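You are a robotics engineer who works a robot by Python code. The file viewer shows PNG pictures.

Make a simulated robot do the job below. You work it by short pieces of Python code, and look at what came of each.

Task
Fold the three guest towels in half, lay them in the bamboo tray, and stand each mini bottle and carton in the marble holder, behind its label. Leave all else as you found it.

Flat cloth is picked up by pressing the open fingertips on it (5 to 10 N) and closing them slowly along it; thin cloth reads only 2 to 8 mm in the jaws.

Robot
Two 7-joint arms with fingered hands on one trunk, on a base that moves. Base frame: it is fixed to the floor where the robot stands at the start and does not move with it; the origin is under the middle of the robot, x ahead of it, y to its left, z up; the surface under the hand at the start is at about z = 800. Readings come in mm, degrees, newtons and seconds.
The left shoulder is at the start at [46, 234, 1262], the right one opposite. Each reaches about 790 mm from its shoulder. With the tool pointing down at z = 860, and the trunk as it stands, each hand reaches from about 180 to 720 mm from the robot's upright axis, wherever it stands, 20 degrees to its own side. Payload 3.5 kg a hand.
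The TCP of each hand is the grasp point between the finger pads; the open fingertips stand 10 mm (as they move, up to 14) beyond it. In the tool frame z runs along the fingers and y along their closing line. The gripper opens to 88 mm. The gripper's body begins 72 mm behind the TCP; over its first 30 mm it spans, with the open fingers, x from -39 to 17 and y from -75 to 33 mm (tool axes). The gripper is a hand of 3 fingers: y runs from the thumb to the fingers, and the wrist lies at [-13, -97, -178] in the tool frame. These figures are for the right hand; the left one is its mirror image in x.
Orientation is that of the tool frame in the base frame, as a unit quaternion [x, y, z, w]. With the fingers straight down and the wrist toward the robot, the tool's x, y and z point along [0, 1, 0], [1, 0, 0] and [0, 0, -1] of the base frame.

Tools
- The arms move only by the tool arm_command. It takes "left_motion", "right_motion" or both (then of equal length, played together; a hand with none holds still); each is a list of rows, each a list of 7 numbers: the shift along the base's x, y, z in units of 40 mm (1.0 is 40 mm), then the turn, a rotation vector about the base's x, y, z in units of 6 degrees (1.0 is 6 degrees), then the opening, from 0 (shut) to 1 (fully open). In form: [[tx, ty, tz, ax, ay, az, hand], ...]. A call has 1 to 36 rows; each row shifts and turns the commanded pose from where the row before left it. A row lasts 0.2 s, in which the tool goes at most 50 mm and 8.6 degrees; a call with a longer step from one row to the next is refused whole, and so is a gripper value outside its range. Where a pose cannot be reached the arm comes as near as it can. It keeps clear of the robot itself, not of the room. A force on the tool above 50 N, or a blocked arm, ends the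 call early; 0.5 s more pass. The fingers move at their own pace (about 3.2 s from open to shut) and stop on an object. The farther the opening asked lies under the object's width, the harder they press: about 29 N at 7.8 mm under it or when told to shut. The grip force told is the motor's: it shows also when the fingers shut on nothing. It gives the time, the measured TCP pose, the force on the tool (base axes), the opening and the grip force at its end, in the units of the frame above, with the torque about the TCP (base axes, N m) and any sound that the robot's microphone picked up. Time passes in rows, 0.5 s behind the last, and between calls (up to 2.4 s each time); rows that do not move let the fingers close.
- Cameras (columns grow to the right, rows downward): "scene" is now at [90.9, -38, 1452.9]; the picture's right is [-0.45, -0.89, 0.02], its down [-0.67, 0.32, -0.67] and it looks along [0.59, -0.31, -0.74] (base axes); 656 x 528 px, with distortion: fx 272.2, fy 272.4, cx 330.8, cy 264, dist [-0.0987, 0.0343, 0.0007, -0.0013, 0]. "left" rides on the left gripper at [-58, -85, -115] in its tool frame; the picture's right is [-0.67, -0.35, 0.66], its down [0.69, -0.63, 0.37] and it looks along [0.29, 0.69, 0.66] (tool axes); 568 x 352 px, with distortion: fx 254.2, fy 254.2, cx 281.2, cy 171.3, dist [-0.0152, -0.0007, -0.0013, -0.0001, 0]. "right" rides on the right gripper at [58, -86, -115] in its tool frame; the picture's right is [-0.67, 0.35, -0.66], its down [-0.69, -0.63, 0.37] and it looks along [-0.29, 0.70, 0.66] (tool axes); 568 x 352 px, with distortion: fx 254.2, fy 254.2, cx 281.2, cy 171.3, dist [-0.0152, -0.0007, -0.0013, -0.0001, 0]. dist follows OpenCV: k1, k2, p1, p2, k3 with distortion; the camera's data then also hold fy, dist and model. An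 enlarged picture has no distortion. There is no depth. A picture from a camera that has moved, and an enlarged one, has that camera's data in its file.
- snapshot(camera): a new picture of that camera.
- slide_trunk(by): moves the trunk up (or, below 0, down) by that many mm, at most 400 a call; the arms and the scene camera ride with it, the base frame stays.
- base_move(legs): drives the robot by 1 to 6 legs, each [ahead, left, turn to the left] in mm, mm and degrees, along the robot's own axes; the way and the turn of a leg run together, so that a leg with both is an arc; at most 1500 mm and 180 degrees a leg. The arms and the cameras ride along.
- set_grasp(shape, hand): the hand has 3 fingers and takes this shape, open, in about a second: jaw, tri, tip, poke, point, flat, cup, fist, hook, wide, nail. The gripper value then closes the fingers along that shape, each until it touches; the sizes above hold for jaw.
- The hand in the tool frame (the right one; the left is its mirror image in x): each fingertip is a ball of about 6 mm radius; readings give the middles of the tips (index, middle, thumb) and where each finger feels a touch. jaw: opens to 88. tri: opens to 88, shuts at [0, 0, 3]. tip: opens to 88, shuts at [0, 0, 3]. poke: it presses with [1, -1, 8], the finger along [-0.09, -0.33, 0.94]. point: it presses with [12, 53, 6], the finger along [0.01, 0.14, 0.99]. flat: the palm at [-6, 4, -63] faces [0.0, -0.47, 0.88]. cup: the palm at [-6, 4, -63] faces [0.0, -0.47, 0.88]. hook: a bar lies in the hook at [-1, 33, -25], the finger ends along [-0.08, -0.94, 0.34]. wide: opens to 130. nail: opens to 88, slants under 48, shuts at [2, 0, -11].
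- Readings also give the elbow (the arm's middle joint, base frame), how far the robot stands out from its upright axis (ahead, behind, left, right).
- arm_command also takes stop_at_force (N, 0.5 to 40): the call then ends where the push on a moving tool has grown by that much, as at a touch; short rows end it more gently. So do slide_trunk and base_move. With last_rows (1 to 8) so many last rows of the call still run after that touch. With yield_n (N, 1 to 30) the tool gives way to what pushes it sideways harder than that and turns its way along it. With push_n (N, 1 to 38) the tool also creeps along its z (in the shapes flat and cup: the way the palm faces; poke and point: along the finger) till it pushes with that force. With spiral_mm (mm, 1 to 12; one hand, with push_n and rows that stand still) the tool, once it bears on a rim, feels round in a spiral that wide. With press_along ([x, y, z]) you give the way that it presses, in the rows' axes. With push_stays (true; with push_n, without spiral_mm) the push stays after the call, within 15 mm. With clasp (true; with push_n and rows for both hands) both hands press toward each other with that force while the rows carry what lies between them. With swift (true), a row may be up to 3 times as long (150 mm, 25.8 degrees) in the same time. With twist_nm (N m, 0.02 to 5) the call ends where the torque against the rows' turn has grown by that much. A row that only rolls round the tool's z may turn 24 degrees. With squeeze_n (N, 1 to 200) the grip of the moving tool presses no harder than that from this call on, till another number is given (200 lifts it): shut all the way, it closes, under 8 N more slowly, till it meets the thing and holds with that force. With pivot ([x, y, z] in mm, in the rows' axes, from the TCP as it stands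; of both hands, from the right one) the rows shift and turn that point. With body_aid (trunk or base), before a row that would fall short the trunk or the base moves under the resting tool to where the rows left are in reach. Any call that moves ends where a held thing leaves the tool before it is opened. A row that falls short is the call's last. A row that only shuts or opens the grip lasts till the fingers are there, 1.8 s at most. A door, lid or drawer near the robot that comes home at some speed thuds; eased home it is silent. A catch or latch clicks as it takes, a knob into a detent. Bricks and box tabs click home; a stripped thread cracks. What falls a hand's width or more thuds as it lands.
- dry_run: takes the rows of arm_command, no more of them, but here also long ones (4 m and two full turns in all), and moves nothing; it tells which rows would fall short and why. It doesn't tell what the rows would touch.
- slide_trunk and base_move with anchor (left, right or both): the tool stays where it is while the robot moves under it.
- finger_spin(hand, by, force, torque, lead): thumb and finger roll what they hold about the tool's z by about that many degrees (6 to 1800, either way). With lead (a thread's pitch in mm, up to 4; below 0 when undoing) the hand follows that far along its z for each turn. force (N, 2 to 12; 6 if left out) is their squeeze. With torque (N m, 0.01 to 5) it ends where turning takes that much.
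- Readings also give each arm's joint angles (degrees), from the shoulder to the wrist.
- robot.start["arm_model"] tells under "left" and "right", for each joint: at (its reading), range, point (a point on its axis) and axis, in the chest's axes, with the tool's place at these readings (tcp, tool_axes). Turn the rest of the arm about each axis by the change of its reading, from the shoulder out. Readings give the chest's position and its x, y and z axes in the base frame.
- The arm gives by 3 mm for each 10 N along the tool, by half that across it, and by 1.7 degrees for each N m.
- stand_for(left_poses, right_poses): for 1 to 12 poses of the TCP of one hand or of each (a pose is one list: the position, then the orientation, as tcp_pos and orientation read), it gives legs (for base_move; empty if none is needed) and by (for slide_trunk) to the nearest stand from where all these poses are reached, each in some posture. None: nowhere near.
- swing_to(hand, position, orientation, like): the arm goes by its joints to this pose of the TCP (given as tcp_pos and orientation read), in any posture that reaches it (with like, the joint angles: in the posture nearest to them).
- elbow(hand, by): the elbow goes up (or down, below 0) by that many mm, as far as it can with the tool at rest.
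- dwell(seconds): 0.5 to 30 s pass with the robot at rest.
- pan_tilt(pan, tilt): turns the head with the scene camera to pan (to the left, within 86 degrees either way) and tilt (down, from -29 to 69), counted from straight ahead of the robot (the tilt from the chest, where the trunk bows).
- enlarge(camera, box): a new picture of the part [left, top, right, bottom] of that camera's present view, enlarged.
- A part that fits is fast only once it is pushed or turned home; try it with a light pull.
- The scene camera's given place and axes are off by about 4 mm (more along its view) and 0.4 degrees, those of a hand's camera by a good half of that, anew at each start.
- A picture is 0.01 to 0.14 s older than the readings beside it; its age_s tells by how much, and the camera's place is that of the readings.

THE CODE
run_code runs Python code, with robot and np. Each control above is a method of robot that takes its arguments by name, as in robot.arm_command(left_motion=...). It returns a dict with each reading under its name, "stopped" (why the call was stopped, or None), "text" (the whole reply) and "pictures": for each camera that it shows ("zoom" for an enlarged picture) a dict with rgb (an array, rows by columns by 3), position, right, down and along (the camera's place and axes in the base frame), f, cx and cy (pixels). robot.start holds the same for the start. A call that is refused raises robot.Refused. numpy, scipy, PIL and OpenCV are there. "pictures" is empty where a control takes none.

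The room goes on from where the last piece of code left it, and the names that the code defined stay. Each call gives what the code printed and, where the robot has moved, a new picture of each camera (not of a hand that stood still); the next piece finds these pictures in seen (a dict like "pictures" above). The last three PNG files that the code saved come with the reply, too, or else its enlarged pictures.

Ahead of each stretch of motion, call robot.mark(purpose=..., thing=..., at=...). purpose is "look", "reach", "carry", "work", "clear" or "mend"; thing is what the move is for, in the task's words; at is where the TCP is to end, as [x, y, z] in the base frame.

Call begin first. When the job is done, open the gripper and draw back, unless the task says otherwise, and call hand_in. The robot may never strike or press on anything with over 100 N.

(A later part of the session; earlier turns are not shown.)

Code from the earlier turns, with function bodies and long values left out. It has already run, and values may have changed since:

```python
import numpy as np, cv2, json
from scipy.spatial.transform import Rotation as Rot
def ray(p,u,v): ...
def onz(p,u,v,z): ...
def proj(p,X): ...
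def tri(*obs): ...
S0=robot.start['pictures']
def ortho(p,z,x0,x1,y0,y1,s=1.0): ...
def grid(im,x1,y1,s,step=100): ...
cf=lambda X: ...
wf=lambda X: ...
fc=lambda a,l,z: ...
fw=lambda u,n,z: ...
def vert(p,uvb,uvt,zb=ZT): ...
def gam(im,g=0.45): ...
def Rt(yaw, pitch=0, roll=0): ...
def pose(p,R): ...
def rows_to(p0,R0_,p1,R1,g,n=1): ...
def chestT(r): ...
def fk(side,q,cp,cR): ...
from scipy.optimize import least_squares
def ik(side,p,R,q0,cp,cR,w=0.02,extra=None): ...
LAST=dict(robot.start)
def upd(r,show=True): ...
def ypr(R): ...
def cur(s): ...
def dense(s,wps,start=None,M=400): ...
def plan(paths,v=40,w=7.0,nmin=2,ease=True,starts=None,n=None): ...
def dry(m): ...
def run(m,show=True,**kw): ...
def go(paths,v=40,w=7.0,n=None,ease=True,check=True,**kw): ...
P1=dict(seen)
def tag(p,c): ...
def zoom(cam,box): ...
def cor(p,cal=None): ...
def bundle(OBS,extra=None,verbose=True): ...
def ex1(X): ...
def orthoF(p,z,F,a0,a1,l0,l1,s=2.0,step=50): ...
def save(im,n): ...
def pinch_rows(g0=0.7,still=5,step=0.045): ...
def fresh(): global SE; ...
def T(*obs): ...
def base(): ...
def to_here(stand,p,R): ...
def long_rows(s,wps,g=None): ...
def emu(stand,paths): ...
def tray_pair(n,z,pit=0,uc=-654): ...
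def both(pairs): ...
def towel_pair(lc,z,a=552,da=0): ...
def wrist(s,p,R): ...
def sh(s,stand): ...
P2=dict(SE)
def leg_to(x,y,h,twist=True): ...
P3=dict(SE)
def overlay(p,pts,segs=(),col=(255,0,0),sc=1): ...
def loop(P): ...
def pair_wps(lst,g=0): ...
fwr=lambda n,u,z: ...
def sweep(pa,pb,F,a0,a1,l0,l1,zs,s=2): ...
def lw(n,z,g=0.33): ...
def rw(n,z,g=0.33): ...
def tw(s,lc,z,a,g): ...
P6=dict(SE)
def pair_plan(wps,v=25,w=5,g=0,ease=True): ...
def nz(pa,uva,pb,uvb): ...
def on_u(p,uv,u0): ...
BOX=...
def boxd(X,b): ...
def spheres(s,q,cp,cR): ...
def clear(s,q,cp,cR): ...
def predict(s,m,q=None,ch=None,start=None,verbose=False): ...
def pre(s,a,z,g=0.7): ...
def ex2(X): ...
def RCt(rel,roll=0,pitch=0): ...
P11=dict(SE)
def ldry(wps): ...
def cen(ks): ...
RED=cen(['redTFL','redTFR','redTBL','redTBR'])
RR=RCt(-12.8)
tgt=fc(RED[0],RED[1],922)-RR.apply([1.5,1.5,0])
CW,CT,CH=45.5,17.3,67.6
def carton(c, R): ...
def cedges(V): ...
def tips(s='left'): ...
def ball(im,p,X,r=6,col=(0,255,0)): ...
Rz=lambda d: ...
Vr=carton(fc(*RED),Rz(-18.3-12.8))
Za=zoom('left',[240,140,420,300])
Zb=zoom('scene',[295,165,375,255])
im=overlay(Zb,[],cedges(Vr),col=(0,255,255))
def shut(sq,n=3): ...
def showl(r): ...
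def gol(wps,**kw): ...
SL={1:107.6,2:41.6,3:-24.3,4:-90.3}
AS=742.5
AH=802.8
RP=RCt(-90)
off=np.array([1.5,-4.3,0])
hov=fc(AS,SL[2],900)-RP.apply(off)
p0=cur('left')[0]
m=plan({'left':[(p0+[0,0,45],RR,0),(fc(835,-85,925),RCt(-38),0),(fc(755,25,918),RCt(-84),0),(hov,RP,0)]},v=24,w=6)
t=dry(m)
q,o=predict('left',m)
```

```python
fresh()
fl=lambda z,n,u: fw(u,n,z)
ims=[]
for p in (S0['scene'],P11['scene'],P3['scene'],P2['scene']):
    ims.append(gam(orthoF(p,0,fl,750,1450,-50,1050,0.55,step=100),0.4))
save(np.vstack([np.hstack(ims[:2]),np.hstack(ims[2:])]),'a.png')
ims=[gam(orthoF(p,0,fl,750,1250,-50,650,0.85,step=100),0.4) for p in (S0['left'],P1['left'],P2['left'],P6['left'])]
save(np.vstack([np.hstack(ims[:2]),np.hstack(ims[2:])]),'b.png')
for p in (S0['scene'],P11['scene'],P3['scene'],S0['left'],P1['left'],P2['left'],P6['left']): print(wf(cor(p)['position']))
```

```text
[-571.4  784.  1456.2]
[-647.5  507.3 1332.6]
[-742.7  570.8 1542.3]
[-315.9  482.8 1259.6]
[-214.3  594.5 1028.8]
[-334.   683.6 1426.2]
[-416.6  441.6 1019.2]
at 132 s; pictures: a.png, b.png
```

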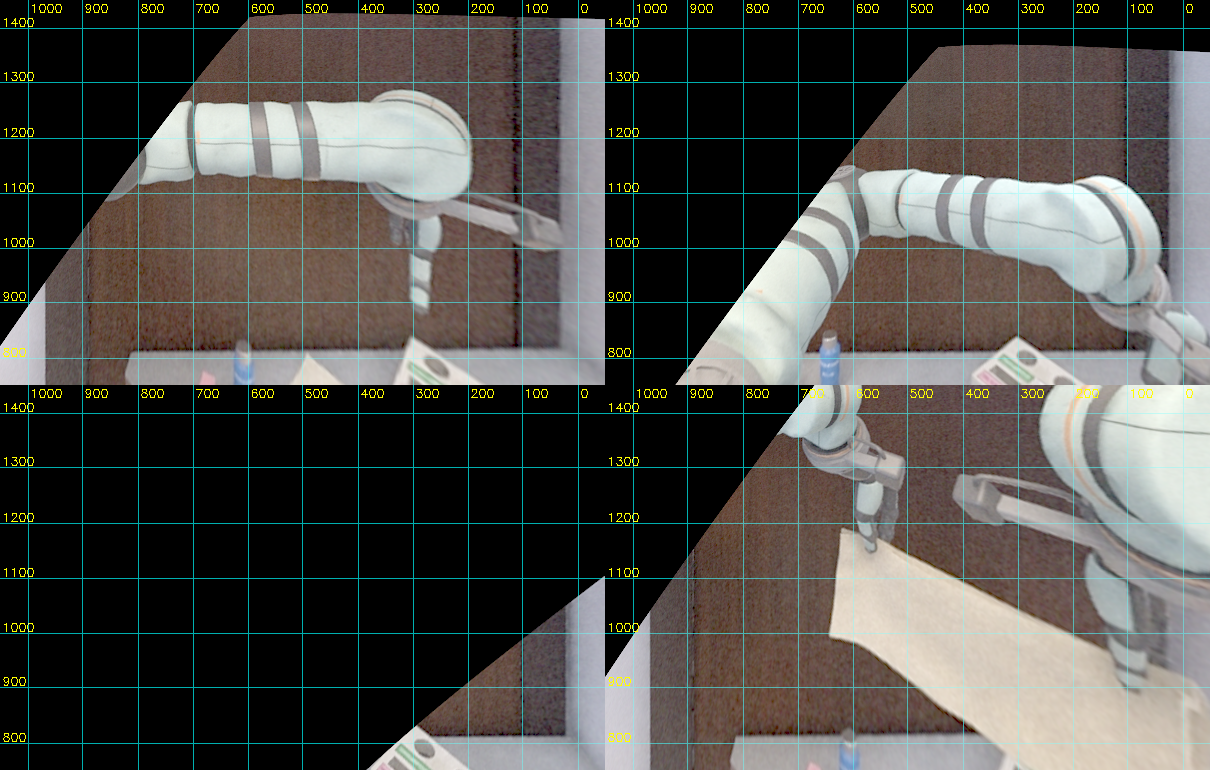

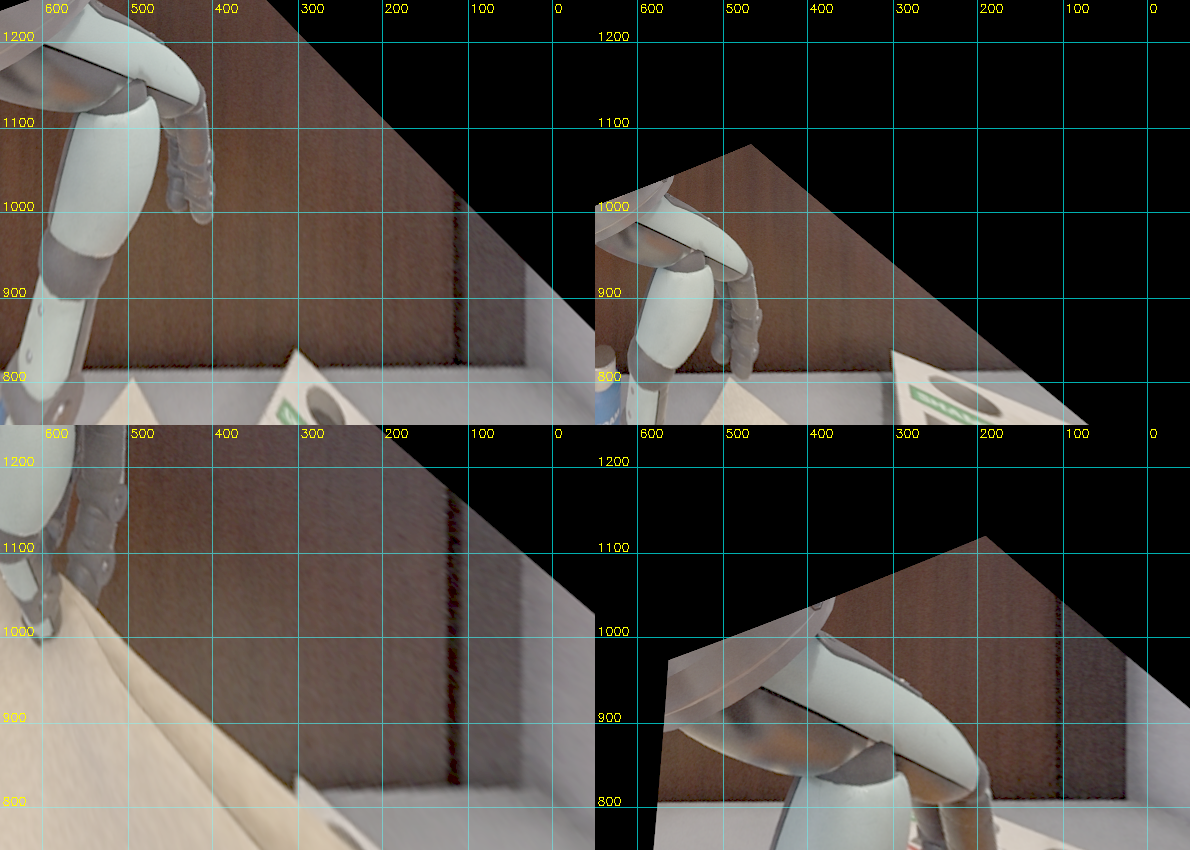

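```python
BOX['lwall']=((15,100),(-100,2000),(0,2500));BOX['lframe']=((9,100),(0,105),(0,2500));BOX['lframe2']=((5,100),(885,985),(0,2500))
def armoverlay(p,L,s='left'):
    im=p['rgb'].copy()
    for n,X,r in spheres(s,L[s+'_joint angles'],*chestT(L)):
        if n in ('wrist','body','cam'): ball(im,p,X,r,(255,0,0) if n=='wrist' else (0,0,255))
    return im
Zb=zoom('scene',[240,140,370,255]);save(armoverlay(Zb,LAST),'a.png')
save(cv2.resize(armoverlay(S0['scene'],robot.start)[50:250,150:330],None,fx=3.5,fy=3.5,interpolation=cv2.INTER_CUBIC),'b.png')
q,o=predict('left',m);print([x[0] for x in o][-6:])
p_,R_,pts=fk('left',q,*chestT(LAST));print(wf(pts[5]),wf(pts[6]))
```

```text
[(59, 'wrist', 'lwall'), (46, 'wrist', 'lwall'), (35, 'wrist', 'lwall'), (25, 'wrist', 'lwall'), (20, 'wrist', 'lwall'), (18, 'wrist', 'lwall')]
[ -55.5  353.1 1077.8] [ -81.4  332.6 1033.8]
at 132 s; pictures: a.png, b.png
```

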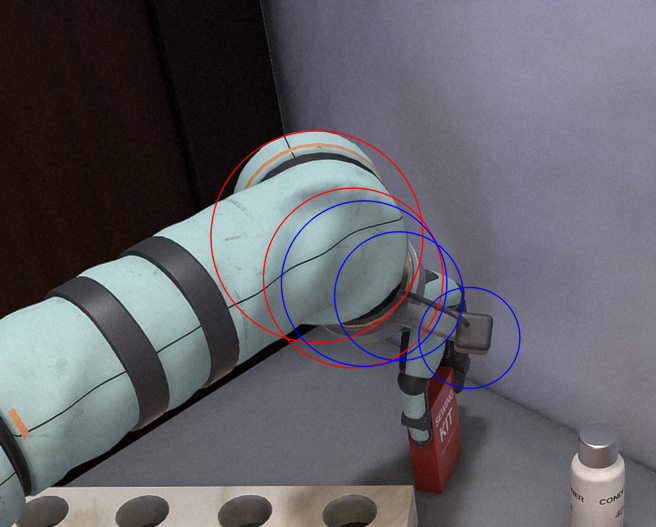

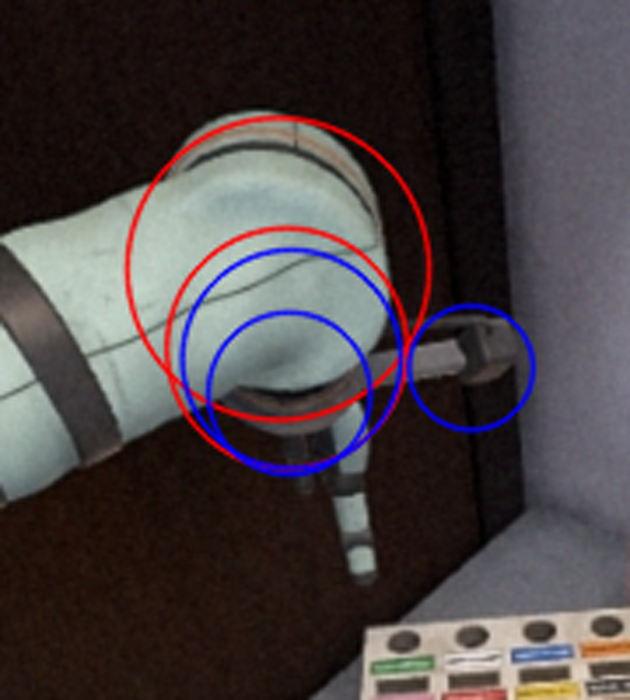

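```python
robot.mark(purpose='carry',thing='sewing kit carton to its slot in the marble holder',at=list(map(float,hov-[0,0,37])))
r=run(m,show=False);showl(r)
```

```text
t 135.5 stop None | tcp(c) [740.8  38.1 900.1] ypr [-89.9   0.    0. ] F(c) [1.  0.4 0.5] gap 40.1 grip 5.6 tips [[-5.1, 23.0, 3.0], [9.5, 23.4, 2.8], [-0.2, -30.1, 1.9]] elbow [507.0, 34.0, 1059.0] [36.5, 75.4, -15.5, 69.9, 142.0, -101.0, -42.1]
    left_touch : [[-5.4, 18.9, 3.1], [8.6, 20.1, 3.0], [-0.2, -26.8, 1.9]]
at 135 s; pictures: scene, left
```

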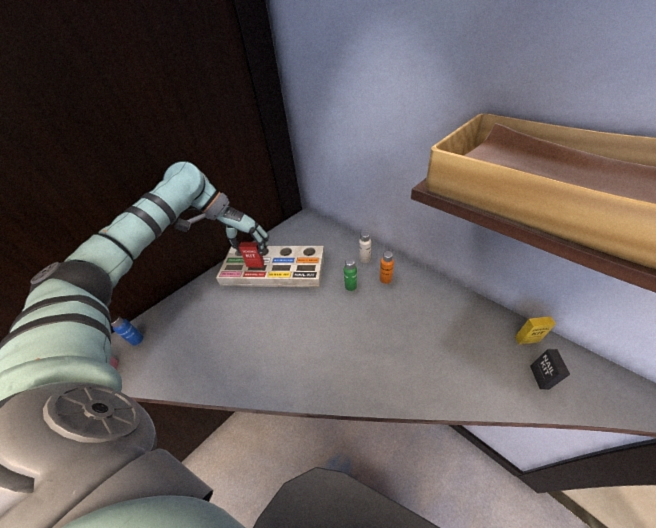

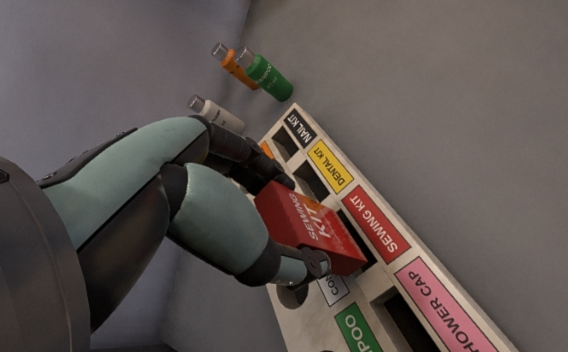

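```python
fresh()
def slot(i,z=835.8): return [fc(AS+sa*10.5,SL[i]+sl*24.5,z) for sa,sl in ((-1,-1),(1,-1),(1,1),(-1,1))]
def circ(c,r,n=24): return [np.array(c)+r*np.array([np.cos(t),np.sin(t),0]) for t in np.linspace(0,2*np.pi,n,endpoint=False)]
def holder_edges(): 
    E=[]
    for i in SL: E+=loop(slot(i))+loop(circ(fc(AH,SL[i],835.8),17,16))
    return E
def zbox(cam,X,half):
    q=cor(SE[cam]);c=proj(q,X);h,w=q['rgb'].shape[:2];hx=half;hy=half*h/w
    c[0]=np.clip(c[0],hx,w-hx);c[1]=np.clip(c[1],hy,h-hy)
    return zoom(cam,[int(c[0]-hx),int(c[1]-hy),int(c[0]+hx),int(c[1]+hy)])
def big(im,s=1.7,g=0.7): return cv2.resize(gam(im,g),None,fx=s,fy=s,interpolation=cv2.INTER_CUBIC)
p,R=cur('left')
Za=zbox('left',p+[0,0,-30],95);Zb=zbox('scene',p+[0,0,-35],55)
save(big(Za['rgb'],2),'a.png');save(big(Zb['rgb'],1.5,0.9),'b.png');save(overlay(Za,[],holder_edges(),col=(0,255,255)),'c.png')
```

```text
at 135 s; pictures: a.png, b.png, c.png
```

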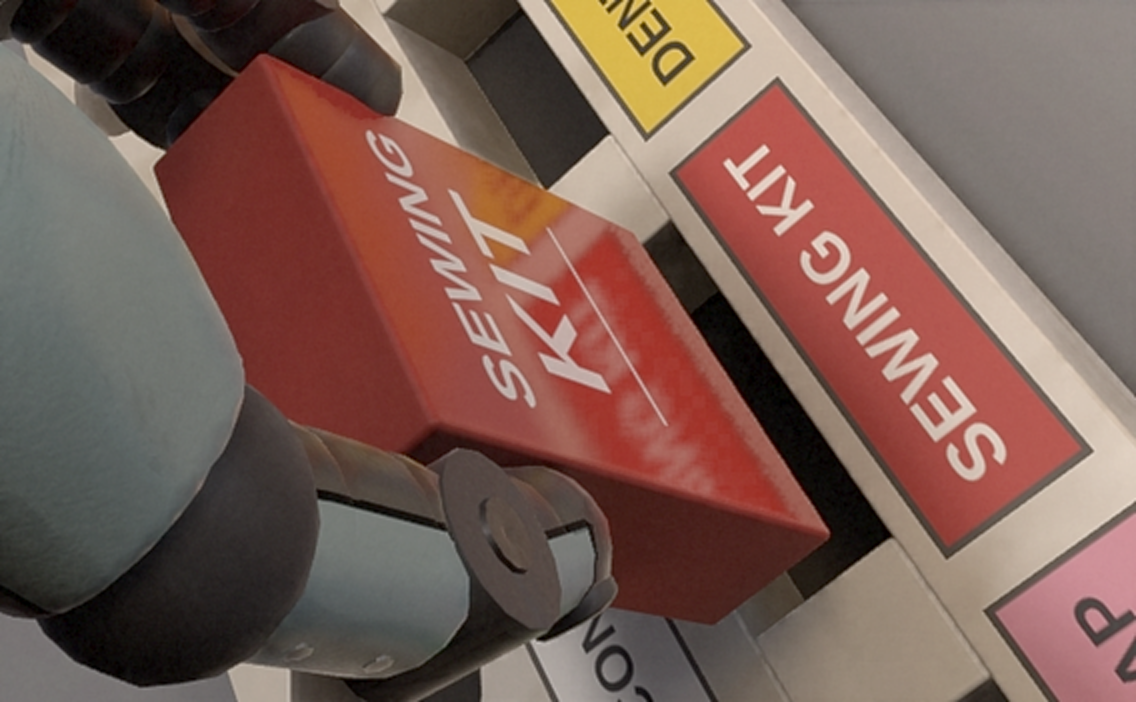

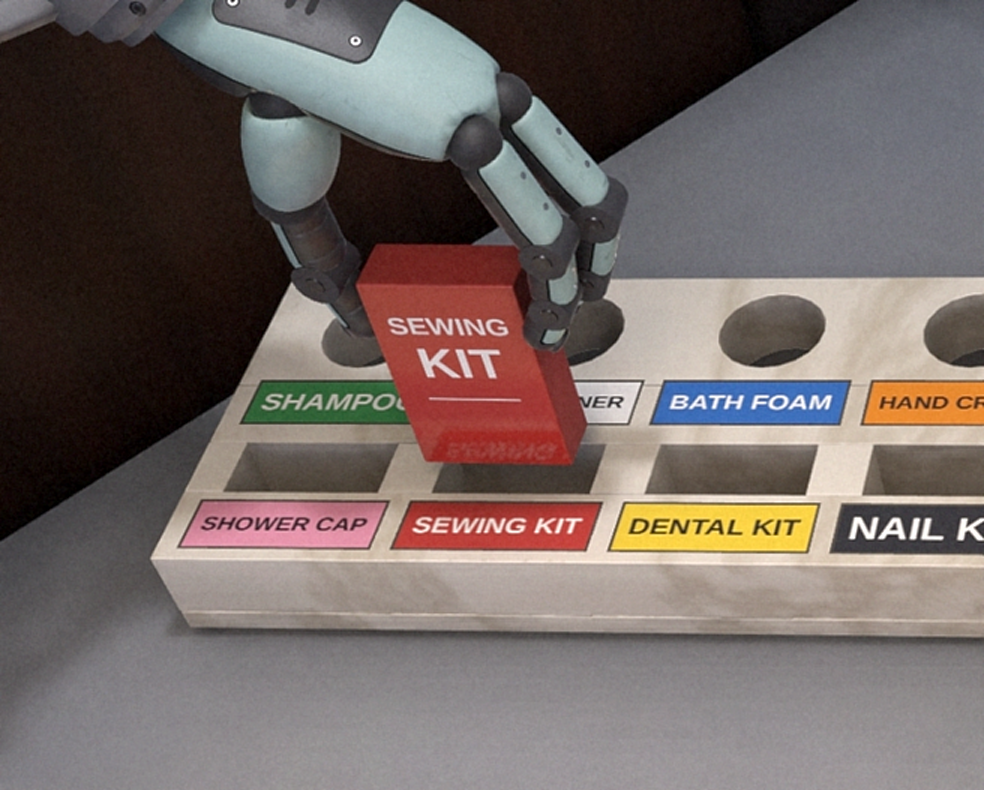

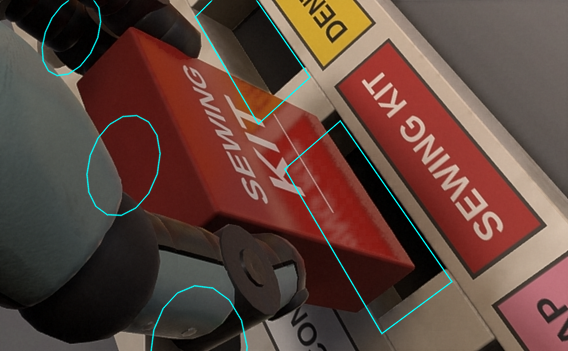

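```python
def HP(name):
    k,i,c=name[0],int(name[1]),name[2:]
    sa=-1 if c[0]=='F' else 1; sl=1 if c[1]=='L' else -1
    if k=='s': return fc(AS+sa*10.4,SL[i]+sl*24.5,835.8)
    if k=='l': return fc(AS-23.8+sa*9.85,SL[i]+sl*30,836.0)
    if k=='m': return fc(AS+28.4+sa*9.85,SL[i]+sl*30,836.0)
    if k=='h': return fc(AH,SL[i],835.8)
def register(p,hp,s):
    q0=cor(p);B=np.array([q0['right'],q0['down'],q0['along']]).T
    def mk(x):
        q=dict(q0);q['position']=q0['position']+x[:3];q['right'],q['down'],q['along']=(Rot.from_rotvec(x[3:],degrees=True).as_matrix()@B).T;return q
    def f(x):
        q=mk(x);return np.concatenate([x[:3]/1.2,x[3:]/0.15]+[(proj(q,HP(k))-((np.array(uv)+0.5)/s-0.5))/1.0 for k,uv in hp.items()])
    r=least_squares(f,np.zeros(6),loss='soft_l1');print('  reg',p['cam'],r.x.round(2).tolist(),'res',np.abs(r.fun[6:]).max().round(1));return mk(r.x)
def CP(name):  # carton-local point; origin at bottom centre; x=a (back), y=l (left)
    return np.array([(-1 if name[1]=='F' else 1)*CT/2,(1 if name[2]=='L' else -1)*CW/2,CH if name[0]=='T' else 0])
QC=Rz(-18.3)
def fitcarton(views,i):
    V=[(register(p,hp,s),cp_,s) for p,hp,cp_,s in views]
    def f(x):
        R=QC*Rot.from_rotvec(x[3:],degrees=True);c=fc(*x[:3])
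        return np.concatenate([(proj(q,c+R.apply(CP(k)))-((np.array(uv)+0.5)/s-0.5)) for q,cp_,s in V for k,uv in cp_.items()])
    r=least_squares(f,np.array([AS,SL[i],848,0,0,0.]),loss='soft_l1');x=r.x
    print('bottom centre rel. slot',x[:3]-[AS,SL[i],835.8],'rot (about a,l,z)',x[3:],'res',np.abs(r.fun).max().round(1),np.sqrt(np.mean(r.fun**2)).round(2))
    return fc(*x[:3]),QC*Rot.from_rotvec(x[3:],degrees=True)
vh=(Za,dict(s2FL=(892,539),s2BL=(756,640),s2FR=(671,222),s3FL=(610,135),s1FR=(993,679),l2FR=(778,78),l2FL=(1093,451),l2BL=(947,558),l2BR=(669,173),l3FL=(751,46),l3BL=(647,141),l1BR=(983,611)),
    dict(TFR=(266,53),TBR=(155,166),TFL=(438,428),BFL=(831,535),BBL=(715,624),BFR=(635,232)),2)
vs=(Zb,dict(s2FL=(432,492),s2FR=(590,493),s2BR=(605,446),s1FL=(223,490),s1FR=(379,492),s1BR=(394,444),s1BL=(245,443),s3FL=(647,494),s3FR=(807,495),s3BR=(817,446),s3BL=(661,445)),
    dict(TFL=(357,283),TBL=(376,244),TFR=(513,284),BFL=(424,461),BFR=(571,464),BBR=(587,424)),1.5)
fitcarton([vh],2);cb,Rc=fitcarton([vh,vs],2)
```

```text
reg left [1.74, 1.71, -1.43, 0.09, -0.09, -0.06] res 1.5
bottom centre rel. slot [ 0.4  1.7 10.8] rot (about a,l,z) [ 1.1  1.6 -0.7] res 2.5 1.04
  reg left [1.74, 1.71, -1.43, 0.09, -0.09, -0.06] res 1.5
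  reg scene [0.52, 0.34, -0.13, -0.03, -0.04, -0.03] res 3.3
bottom centre rel. slot [ 0.4  1.6 11. ] rot (about a,l,z) [ 1.   1.7 -0.6] res 3.0 1.16
at 135 s; pictures: none, as the robot has not moved
```

```python
def insert(cb,Rc,a,l,depth=26.0,Rgoal=None):
    p,R=cur('left');D=(Rgoal or QC)*Rc.inv();Rn=D*R
    at=lambda z: fc(a,l,z)+D.apply(p-cb)
    h=cb[2]-835.8;z1=835.8+min(4,h)
    m1=plan({'left':[(at(z1),Rn,0)]},n=max(2,int(np.ceil((h-4)/5))),ease=False)
    m2=plan({'left':[(at(835.8-depth),Rn,0)]},n=7,ease=False,starts={'left':(at(z1),Rn)})
    m={'left_motion':m1['left_motion']+m2['left_motion']};t=dry(m);assert t.startswith('every'),t
    r=run(m,show=False,stop_at_force=5);showl(r)
    print('bottom now at z',(cur('left')[0]-D.apply(p-cb))[2].round(1));return r
r=insert(cb,Rc,AS,SL[2])
Zb=zoom('scene',[205,205,315,295]);save(Zb['rgb'],'b.png')
```

```text
t 138.2 stop stopped in row 9 (left hand): the force on the tool changed by as much as was asked; the commanded pose now lies on the row's line, as far along as the tool got | tcp(c) [739.5  36.6 865.8] ypr [-89.4   0.6   1.8] F(c) [0.3 0.7 3.1] gap 40.5 grip 6.1 tips [[-4.9, 22.4, 2.5], [9.5, 23.4, 2.8], [0.2, -30.8, 3.6]] elbow [501.0, 39.0, 1043.0] [32.6, 73.6, -15.4, 70.7, 138.4, -94.1, -47.7]
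    left_touch : [[-4.9, 20.0, 3.9], [8.8, 19.6, 3.5], [0.1, -27.2, 2.8]]
    stopped in row 9 (left hand) : the force on the tool changed by as much as was asked; the commanded pose now lies on the row's line, as far along as the tool got
bottom now at z 812.5
at 138 s; pictures: scene, left, b.png
```

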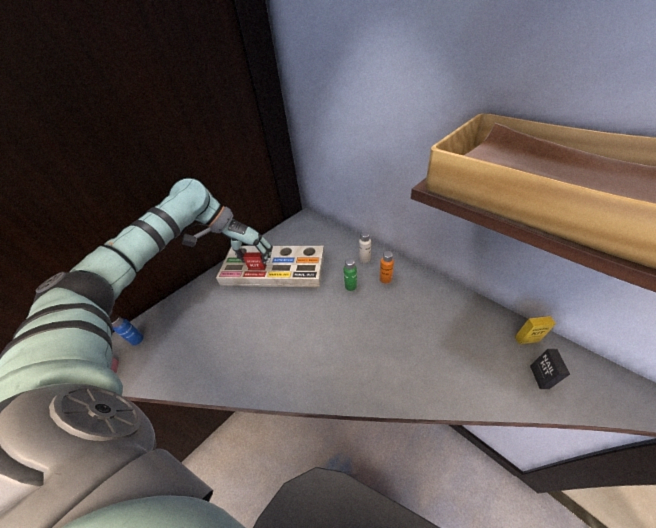

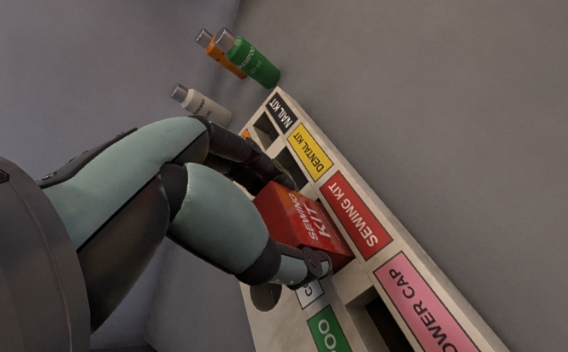

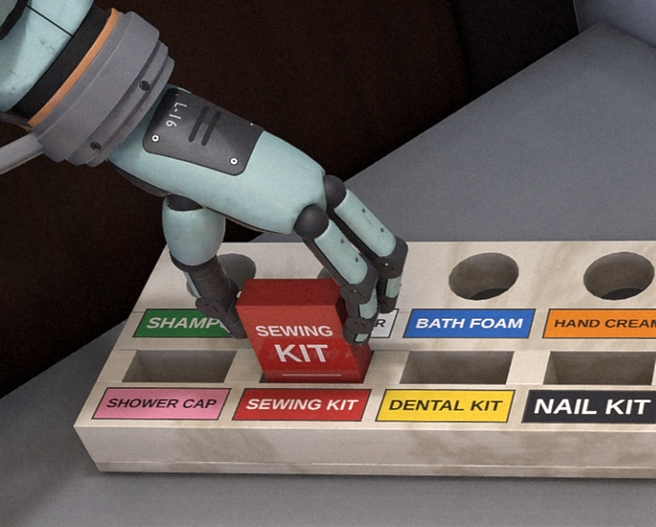

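```python
BLK=cen(['blkTFL','blkTFR','blkTBL','blkTBR']);YEL=cen(['yelTFL','yelTFR','yelTBL','yelTBR']);print(BLK,YEL)
def opn(g,n=2,sq=None):
    return [[0,0,0,0,0,0,g]]*n
robot.mark(purpose='clear',thing='sewing kit carton',at=list(map(float,cur('left')[0]+[0,0,50])))
r=run({'left_motion':opn(0.68,2)},show=False);showl(r)
p,R=cur('left');RB=RCt(-90)
gb=fc(BLK[0],BLK[1],857)-RB.apply([1.5,-2.5,0])
wps=[(p+[0,0,45],R,0.68),(fc(680,-70,940),RB,0.55),(fc(480,-400,905),RB,0.5),(gb+fc(-62,8,22),RB,0.5),(gb+fc(-50,0,4),RB,0.5)]
m=plan({'left':wps},v=36);t=dry(m);q,o=predict('left',m);print(len(o),t[:30],[x[0][0] for x in o],o[-1],q)
m2=plan({'left':[(gb,RB,0.5)]},starts={'left':wps[-1][:2]},v=15);q2,o2=predict('left',m2,q,start=wps[-1][:2]);print([x[0] for x in o2],o2[-1])
```

```text
[ 486.8 -575.4  872.8] [ 567.8 -583.4  872.7]
t 139.5 stop None | tcp(c) [739.7  36.7 864.7] ypr [-89.4   0.6   1.8] F(c) [0.8 0.6 0.7] gap 59.8 grip 0.1 tips [[-4.7, 34.8, 3.2], [10.1, 36.1, 2.4], [-0.4, -37.0, 2.6]] elbow [501.0, 39.0, 1043.0] [32.5, 73.5, -15.4, 70.7, 138.4, -94.0, -47.8]
    left_mean force : [0.8, 0.54, 1.7]
    right_mean force : [-0.83, 4.02, -1.19]
24 every row is in reach
left fin [22, 22, 32, 64, 107, 144, 145, 147, 142, 118, 100, 88, 73, 66, 60, 55, 49, 43, 35, 27, 20, 16, 19, 27] ((27, 'wrist', 'shelf'), np.float64(0.0), array([ 399., -342., 1000.])) [ 76.9   2.8 -59.   77.   72.6 -76.2  35.3]
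[(26, 'wrist', 'brR'), (22, 'wrist', 'brR'), (19, 'wrist', 'brR'), (17, 'wrist', 'brR'), (18, 'wrist', 'brR'), (18, 'wrist', 'brR')] ((18, 'wrist', 'brR'), np.float64(0.0), array([ 406., -340., 1006.]))
at 140 s; pictures: scene, left
```

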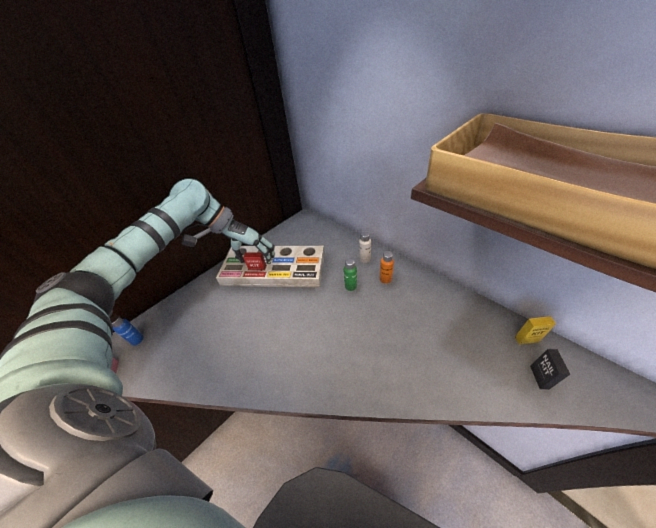

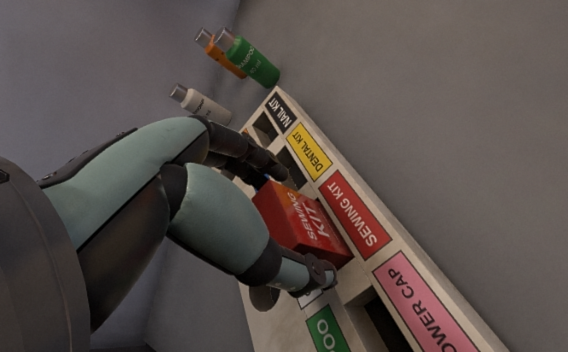

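```python
BOX['brL']=((-525,-505),(0,152),(1104,1115));BOX['brL2']=((-525,-505),(0,55),(1045,1115));BOX['brL3']=((-525,-505),(0,100),(1078,1115))
BOX['brR']=((-803,-781),(0,152),(1104,1115));BOX['brR2']=((-803,-781),(0,55),(1045,1115));BOX['brR3']=((-803,-781),(0,100),(1078,1115))
wps=[(p+[0,0,45],R,0.68),(fc(675,-70,935),RB,0.55),(fc(470,-400,888),RB,0.5),(gb+fc(-66,22,7),RB,0.5),(gb+fc(-48,0,2),RB,0.5)]
m=plan({'left':wps},v=36);t=dry(m);q,o=predict('left',m);print(len(o),t[:30],[x[0][0] for x in o])
if t.startswith('every'):
    robot.mark(purpose='reach',thing='nail kit carton',at=list(map(float,gb)))
    r=run(m,show=False);showl(r);print(clear('left',LAST['left_joint angles'],*chestT(LAST)))
```

```text
24 every row is in reach
left fin [22, 22, 32, 64, 107, 144, 144, 146, 148, 126, 110, 99, 86, 79, 72, 69, 64, 59, 55, 51, 45, 37, 30, 28]
t 145.4 stop None | tcp(c) [ 436.5 -577.9  859.5] ypr [-89.8   0.3  -0.2] F(c) [ 0.1  1.5 -0.2] gap 44.9 grip 0.0 tips [[-5.1, 28.4, 3.0], [8.6, 29.1, 2.7], [-0.4, -28.4, 1.8]] elbow [401.0, -339.0, 999.0] [76.4, 3.6, -59.5, 77.9, 72.2, -75.3, 35.6]
(30, 'wrist', 'shelf')
at 145 s; pictures: scene, left
```

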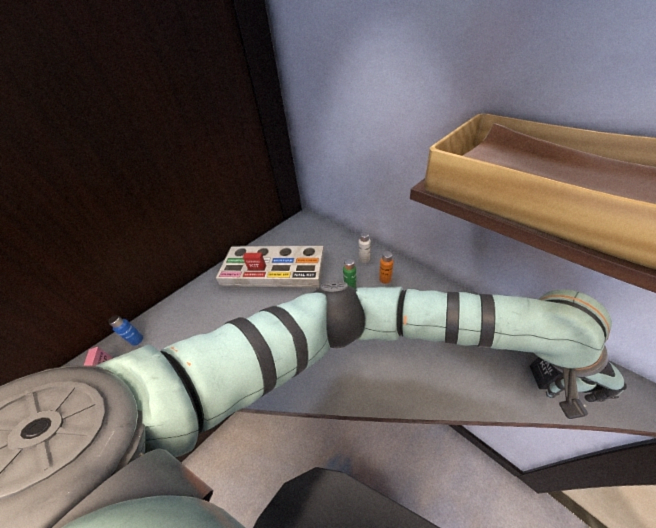

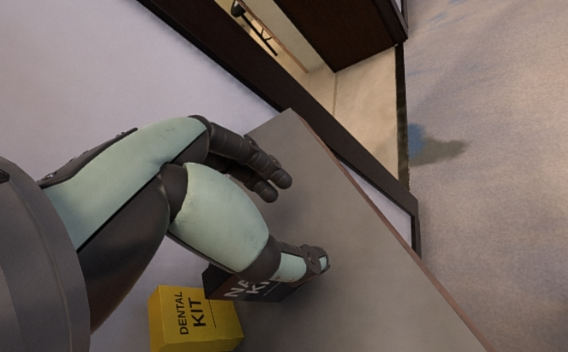

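```python
fresh()
def aim(V,X):
    Za=zbox('left',X,130);im=overlay(Za,[],V,col=(0,255,255))
    for t_ in tips(): ball(im,Za,t_)
    save(big(im,1.6,0.6),'a.png')
    Zb=zbox('scene',X,55);im=overlay(Zb,[],V,col=(0,255,255))
    for t_ in tips(): ball(im,Zb,t_)
    save(im,'b.png');return Za,Zb
Za,Zb=aim(cedges(carton(fc(*BLK),Rz(-18.3))),fc(*BLK)+fc(-20,0,-20))
```

```text
at 145 s; pictures: a.png, b.png
```

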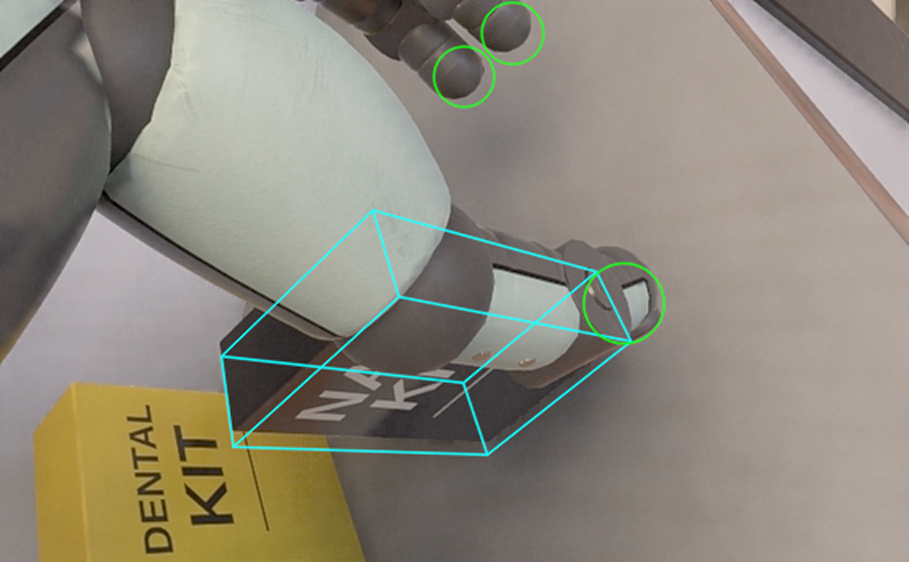

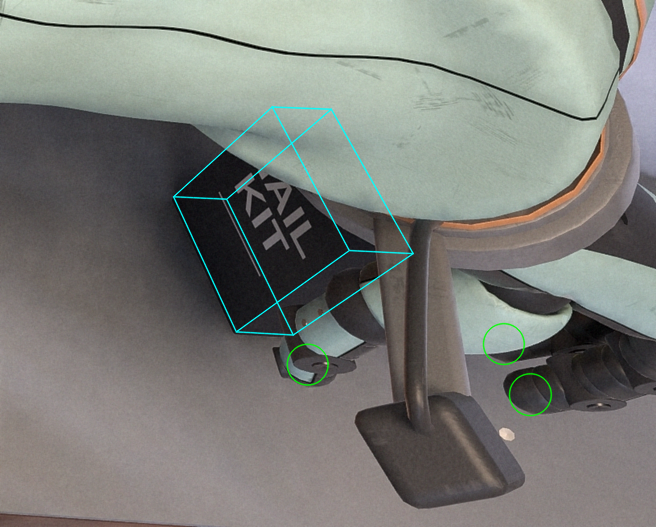

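```python
gb2=gb+fc(0,-2,0)
r=gol([(gb2+fc(-25,0,0),RB,0.45),(gb2,RB,0.36)],v=14)
r=shut(6)
```

```text
t 147.1 stop None | tcp(c) [ 485.  -580.1  856.8] ypr [-89.8   0.1   0.1] F(c) [1.2 0.3 0. ] gap 32.3 grip 0.0 tips [[-4.8, 21.6, 2.9], [9.5, 21.9, 3.6], [-0.5, -21.6, 3.1]] elbow [407.0, -340.0, 1006.0] [77.6, 4.5, -56.9, 69.8, 75.8, -72.2, 25.2]
t 148.8 stop None | tcp(c) [ 484.8 -580.   856.7] ypr [-89.6   0.1   0.1] F(c) [ 1.1  0.3 -0.1] gap 13.9 grip 6.1 tips [[-4.2, 13.3, 3.5], [10.2, 11.9, 3.6], [-0.2, -14.2, 2.7]] elbow [407.0, -340.0, 1006.0] [77.6, 4.5, -56.9, 69.9, 75.8, -72.1, 25.3]
    left_mean force : [1.21, -0.2, 0.13]
    left_touch : [[-5.0, 8.7, 3.8], [8.8, 8.1, 2.6], [-0.2, -9.0, 2.8]]
    right_mean force : [-0.37, 3.6, -2.4]
at 149 s; pictures: scene, left
```

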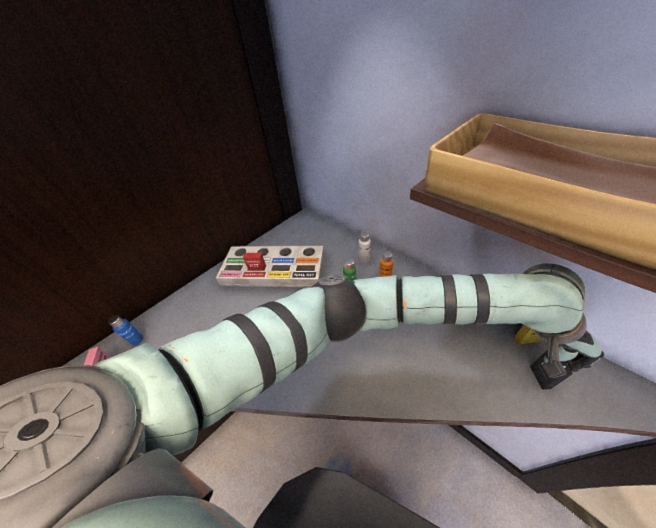

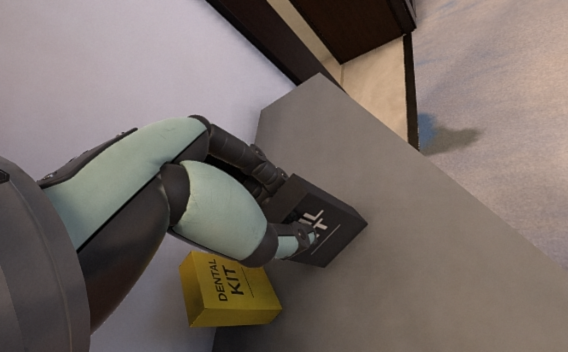

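```python
def carry(wps,thing,v=34,w=6,minc=14):
    m=plan({'left':wps},v=v,w=w);t=dry(m);q,o=predict('left',m);print(len(o),t.split('\n')[0][:300],[x[0][0] for x in o],min(x[0] for x in o))
    assert t.startswith('every') and min(x[0][0] for x in o)>=minc
    if thing: robot.mark(purpose=thing[0],thing=thing[1],at=list(map(float,thing[2] if len(thing)>2 else wps[-1][0])))
    r=run(m,show=False);showl(r);return r
def look():
    global Za,Zb
    fresh();p,R=cur('left')
    Za=zbox('left',p+[0,0,-35],95);Zb=zbox('scene',p+[0,0,-35],55)
    save(big(Za['rgb'],2,0.6),'a.png');save(big(Zb['rgb'],1.5,0.8),'b.png')
R00=RCt(0);p=cur('left')[0]
hov=fc(AS,SL[4],900)-R00.apply([1.5,-0.3,0])
r=carry([(p+fc(-2,12,8),RB,0),(fc(478,-440,884),RCt(-78),0),(fc(590,-170,915),RCt(-22),0),(fc(722,-97,910),RCt(-2),0),(hov,R00,0)],('carry','nail kit carton to its slot in the marble holder',hov-[0,0,36]))
```

```text
21 every row is in reach [22, 16, 18, 31, 47, 65, 83, 97, 109, 118, 122, 125, 133, 142, 150, 149, 143, 142, 147, 154, 160] (16, 'wrist', 'shelf')
t 154.0 stop None | tcp(c) [743.7 -91.9 900.1] ypr [-0.4 -0.2 -0.1] F(c) [0.  0.3 0.2] gap 12.9 grip 6.1 tips [[-4.2, 13.3, 3.5], [8.6, 13.3, 3.9], [0.9, -13.7, 2.1]] elbow [524.0, 3.0, 1069.0] [48.6, 74.5, -37.3, 109.6, 74.7, -91.6, 94.4]
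    left_touch : [[-4.8, 9.5, 2.6], [8.8, 8.1, 4.4], [1.6, -9.4, 3.0]]
at 154 s; pictures: scene, left
```

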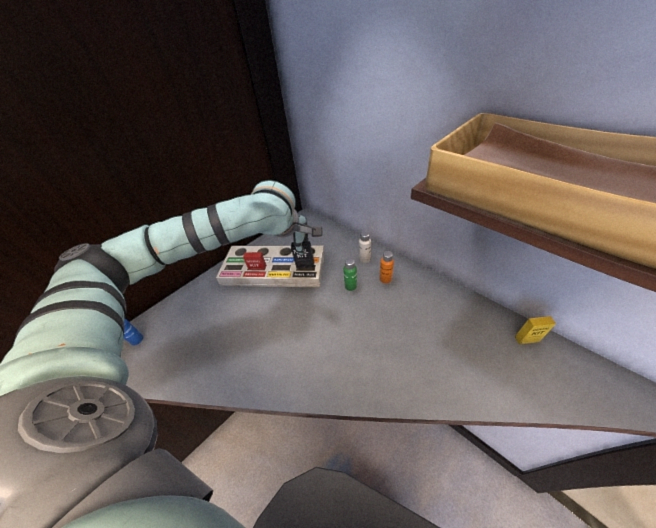

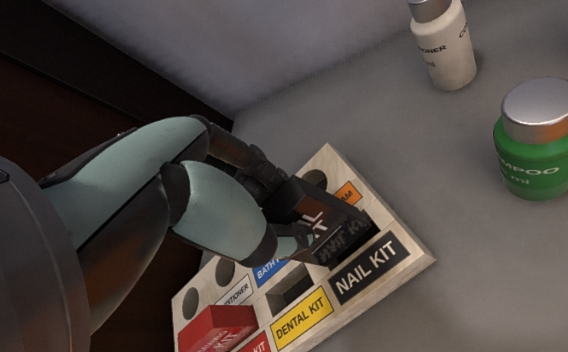

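```python
look()
```

```text
at 154 s; pictures: a.png, b.png
```

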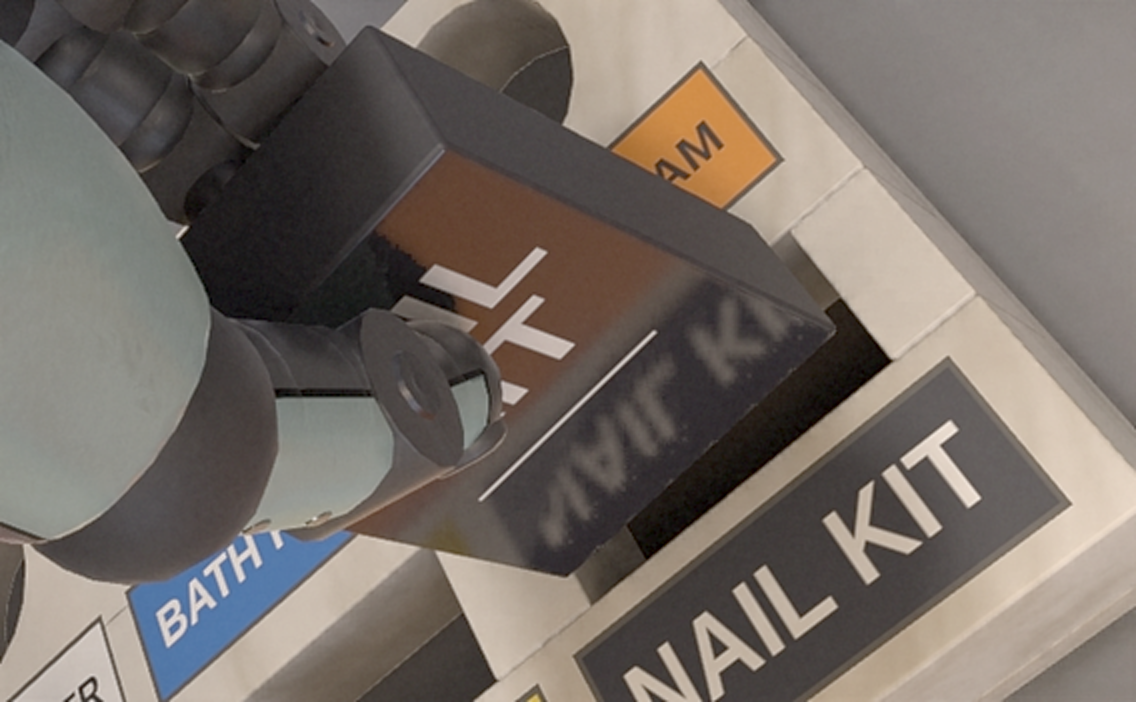

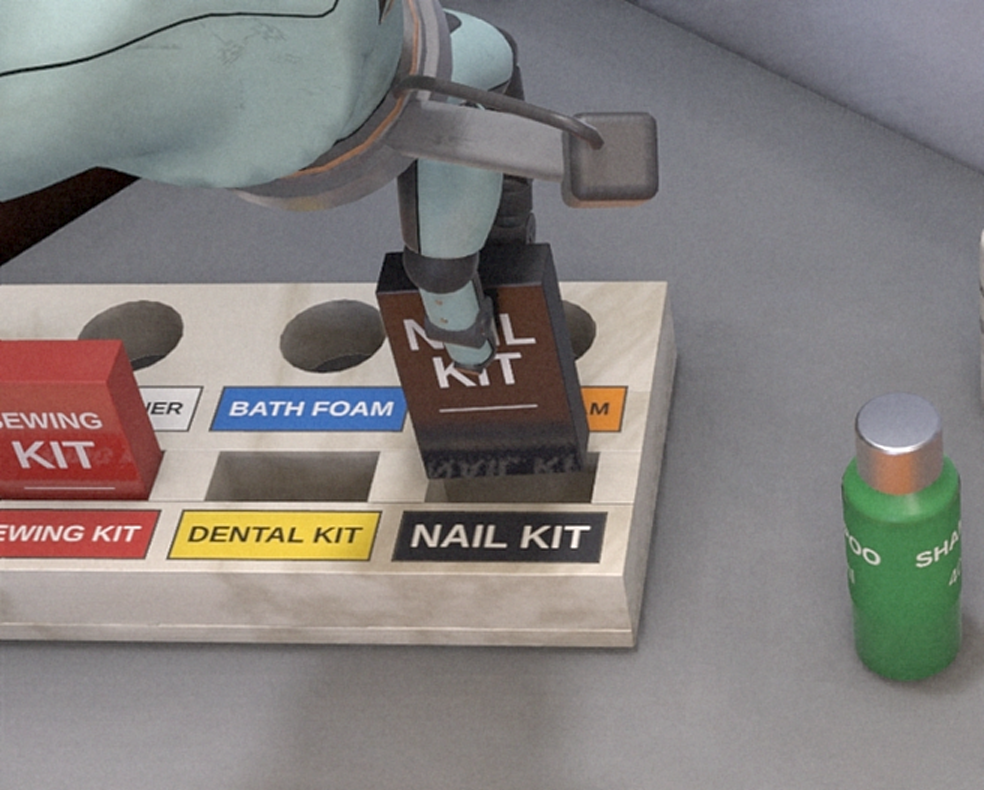

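```python
vh=(Za,dict(s4FR=(892,360),s4BR=(791,231),s4FL=(591,606),s3FR=(497,681),l4BR=(948,357),l4FR=(1072,503),l4BL=(573,655),m4BR=(702,61),m4FR=(784,161),m3BL=(125,590),l3BR=(539,682)),
    dict(TBR=(368,24),TFR=(444,146),BFR=(837,328),BBR=(750,224),BFL=(564,576),TBL=(179,239)),2)
vs=(Zb,dict(s3FL=(204,500),s3FR=(367,502),s3BR=(379,452),s3BL=(222,451),s4FL=(424,502),s4FR=(591,503),s4BR=(599,453),l4FL=(391,562),l4FR=(603,563),l4BR=(608,512),l4BL=(402,511),l3FL=(166,559),l3FR=(372,561)),
    dict(TFL=(375,293),TBL=(385,253),TBR=(550,242),TFR=(544,284),BFL=(425,478),BFR=(583,470)),1.5)
fitcarton([vh],4);cb,Rc=fitcarton([vh,vs],4)
```

```text
reg left [1.15, 0.3, -0.6, -0.01, -0.0, -0.04] res 1.1
bottom centre rel. slot [ 14.1   2.6 -12.4] rot (about a,l,z) [-5.6  9.5 -9.1] res 38.7 13.62
  reg left [1.15, 0.3, -0.6, -0.01, -0.0, -0.04] res 1.1
  reg scene [0.08, 0.1, 0.01, 0.0, -0.03, -0.02] res 2.2
bottom centre rel. slot [ 0.2 -0.7  9.3] rot (about a,l,z) [-3.1  3.9  1.2] res 49.5 13.3
at 154 s; pictures: none, as the robot has not moved
```

```python
vh[2].pop('TBL')
fitcarton([vh],4);cb,Rc=fitcarton([vh,vs],4)
```

```text
reg left [1.15, 0.3, -0.6, -0.01, -0.0, -0.04] res 1.1
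bottom centre rel. slot [-0.8 -1.4 11.3] rot (about a,l,z) [-3.1  3.1  1.4] res 1.1 0.48
  reg left [1.15, 0.3, -0.6, -0.01, -0.0, -0.04] res 1.1
  reg scene [0.08, 0.1, 0.01, 0.0, -0.03, -0.02] res 2.2
bottom centre rel. slot [-0.6 -1.1 10.8] rot (about a,l,z) [-3.1  3.3  1.5] res 2.8 0.94
at 154 s; pictures: none, as the robot has not moved
```

```python
cb=cb+fc(-0.1,-0.15,0.2)
r=insert(cb,Rc,AS,SL[4],depth=25)
Zb=zoom('scene',[245,205,355,295]);save(Zb['rgb'],'b.png')
```

```text
t 156.7 stop stopped in row 9 (left hand): the force on the tool changed by as much as was asked; the commanded pose now lies on the row's line, as far along as the tool got | tcp(c) [741.  -93.3 866.2] ypr [-1.8  3.1  2.9] F(c) [0.4 0.7 2.9] gap 14.3 grip 5.9 tips [[-4.2, 13.3, 3.5], [8.9, 12.3, 3.1], [-0.3, -13.9, 2.7]] elbow [520.0, 1.0, 1048.0] [45.4, 71.7, -39.9, 110.6, 64.5, -89.9, 95.5]
    left_touch : [[-5.9, 9.1, 1.9], [9.8, 8.6, 3.1], [0.4, -8.9, 2.9]]
    stopped in row 9 (left hand) : the force on the tool changed by as much as was asked; the commanded pose now lies on the row's line, as far along as the tool got
bottom now at z 813.0
at 157 s; pictures: scene, left, b.png
```

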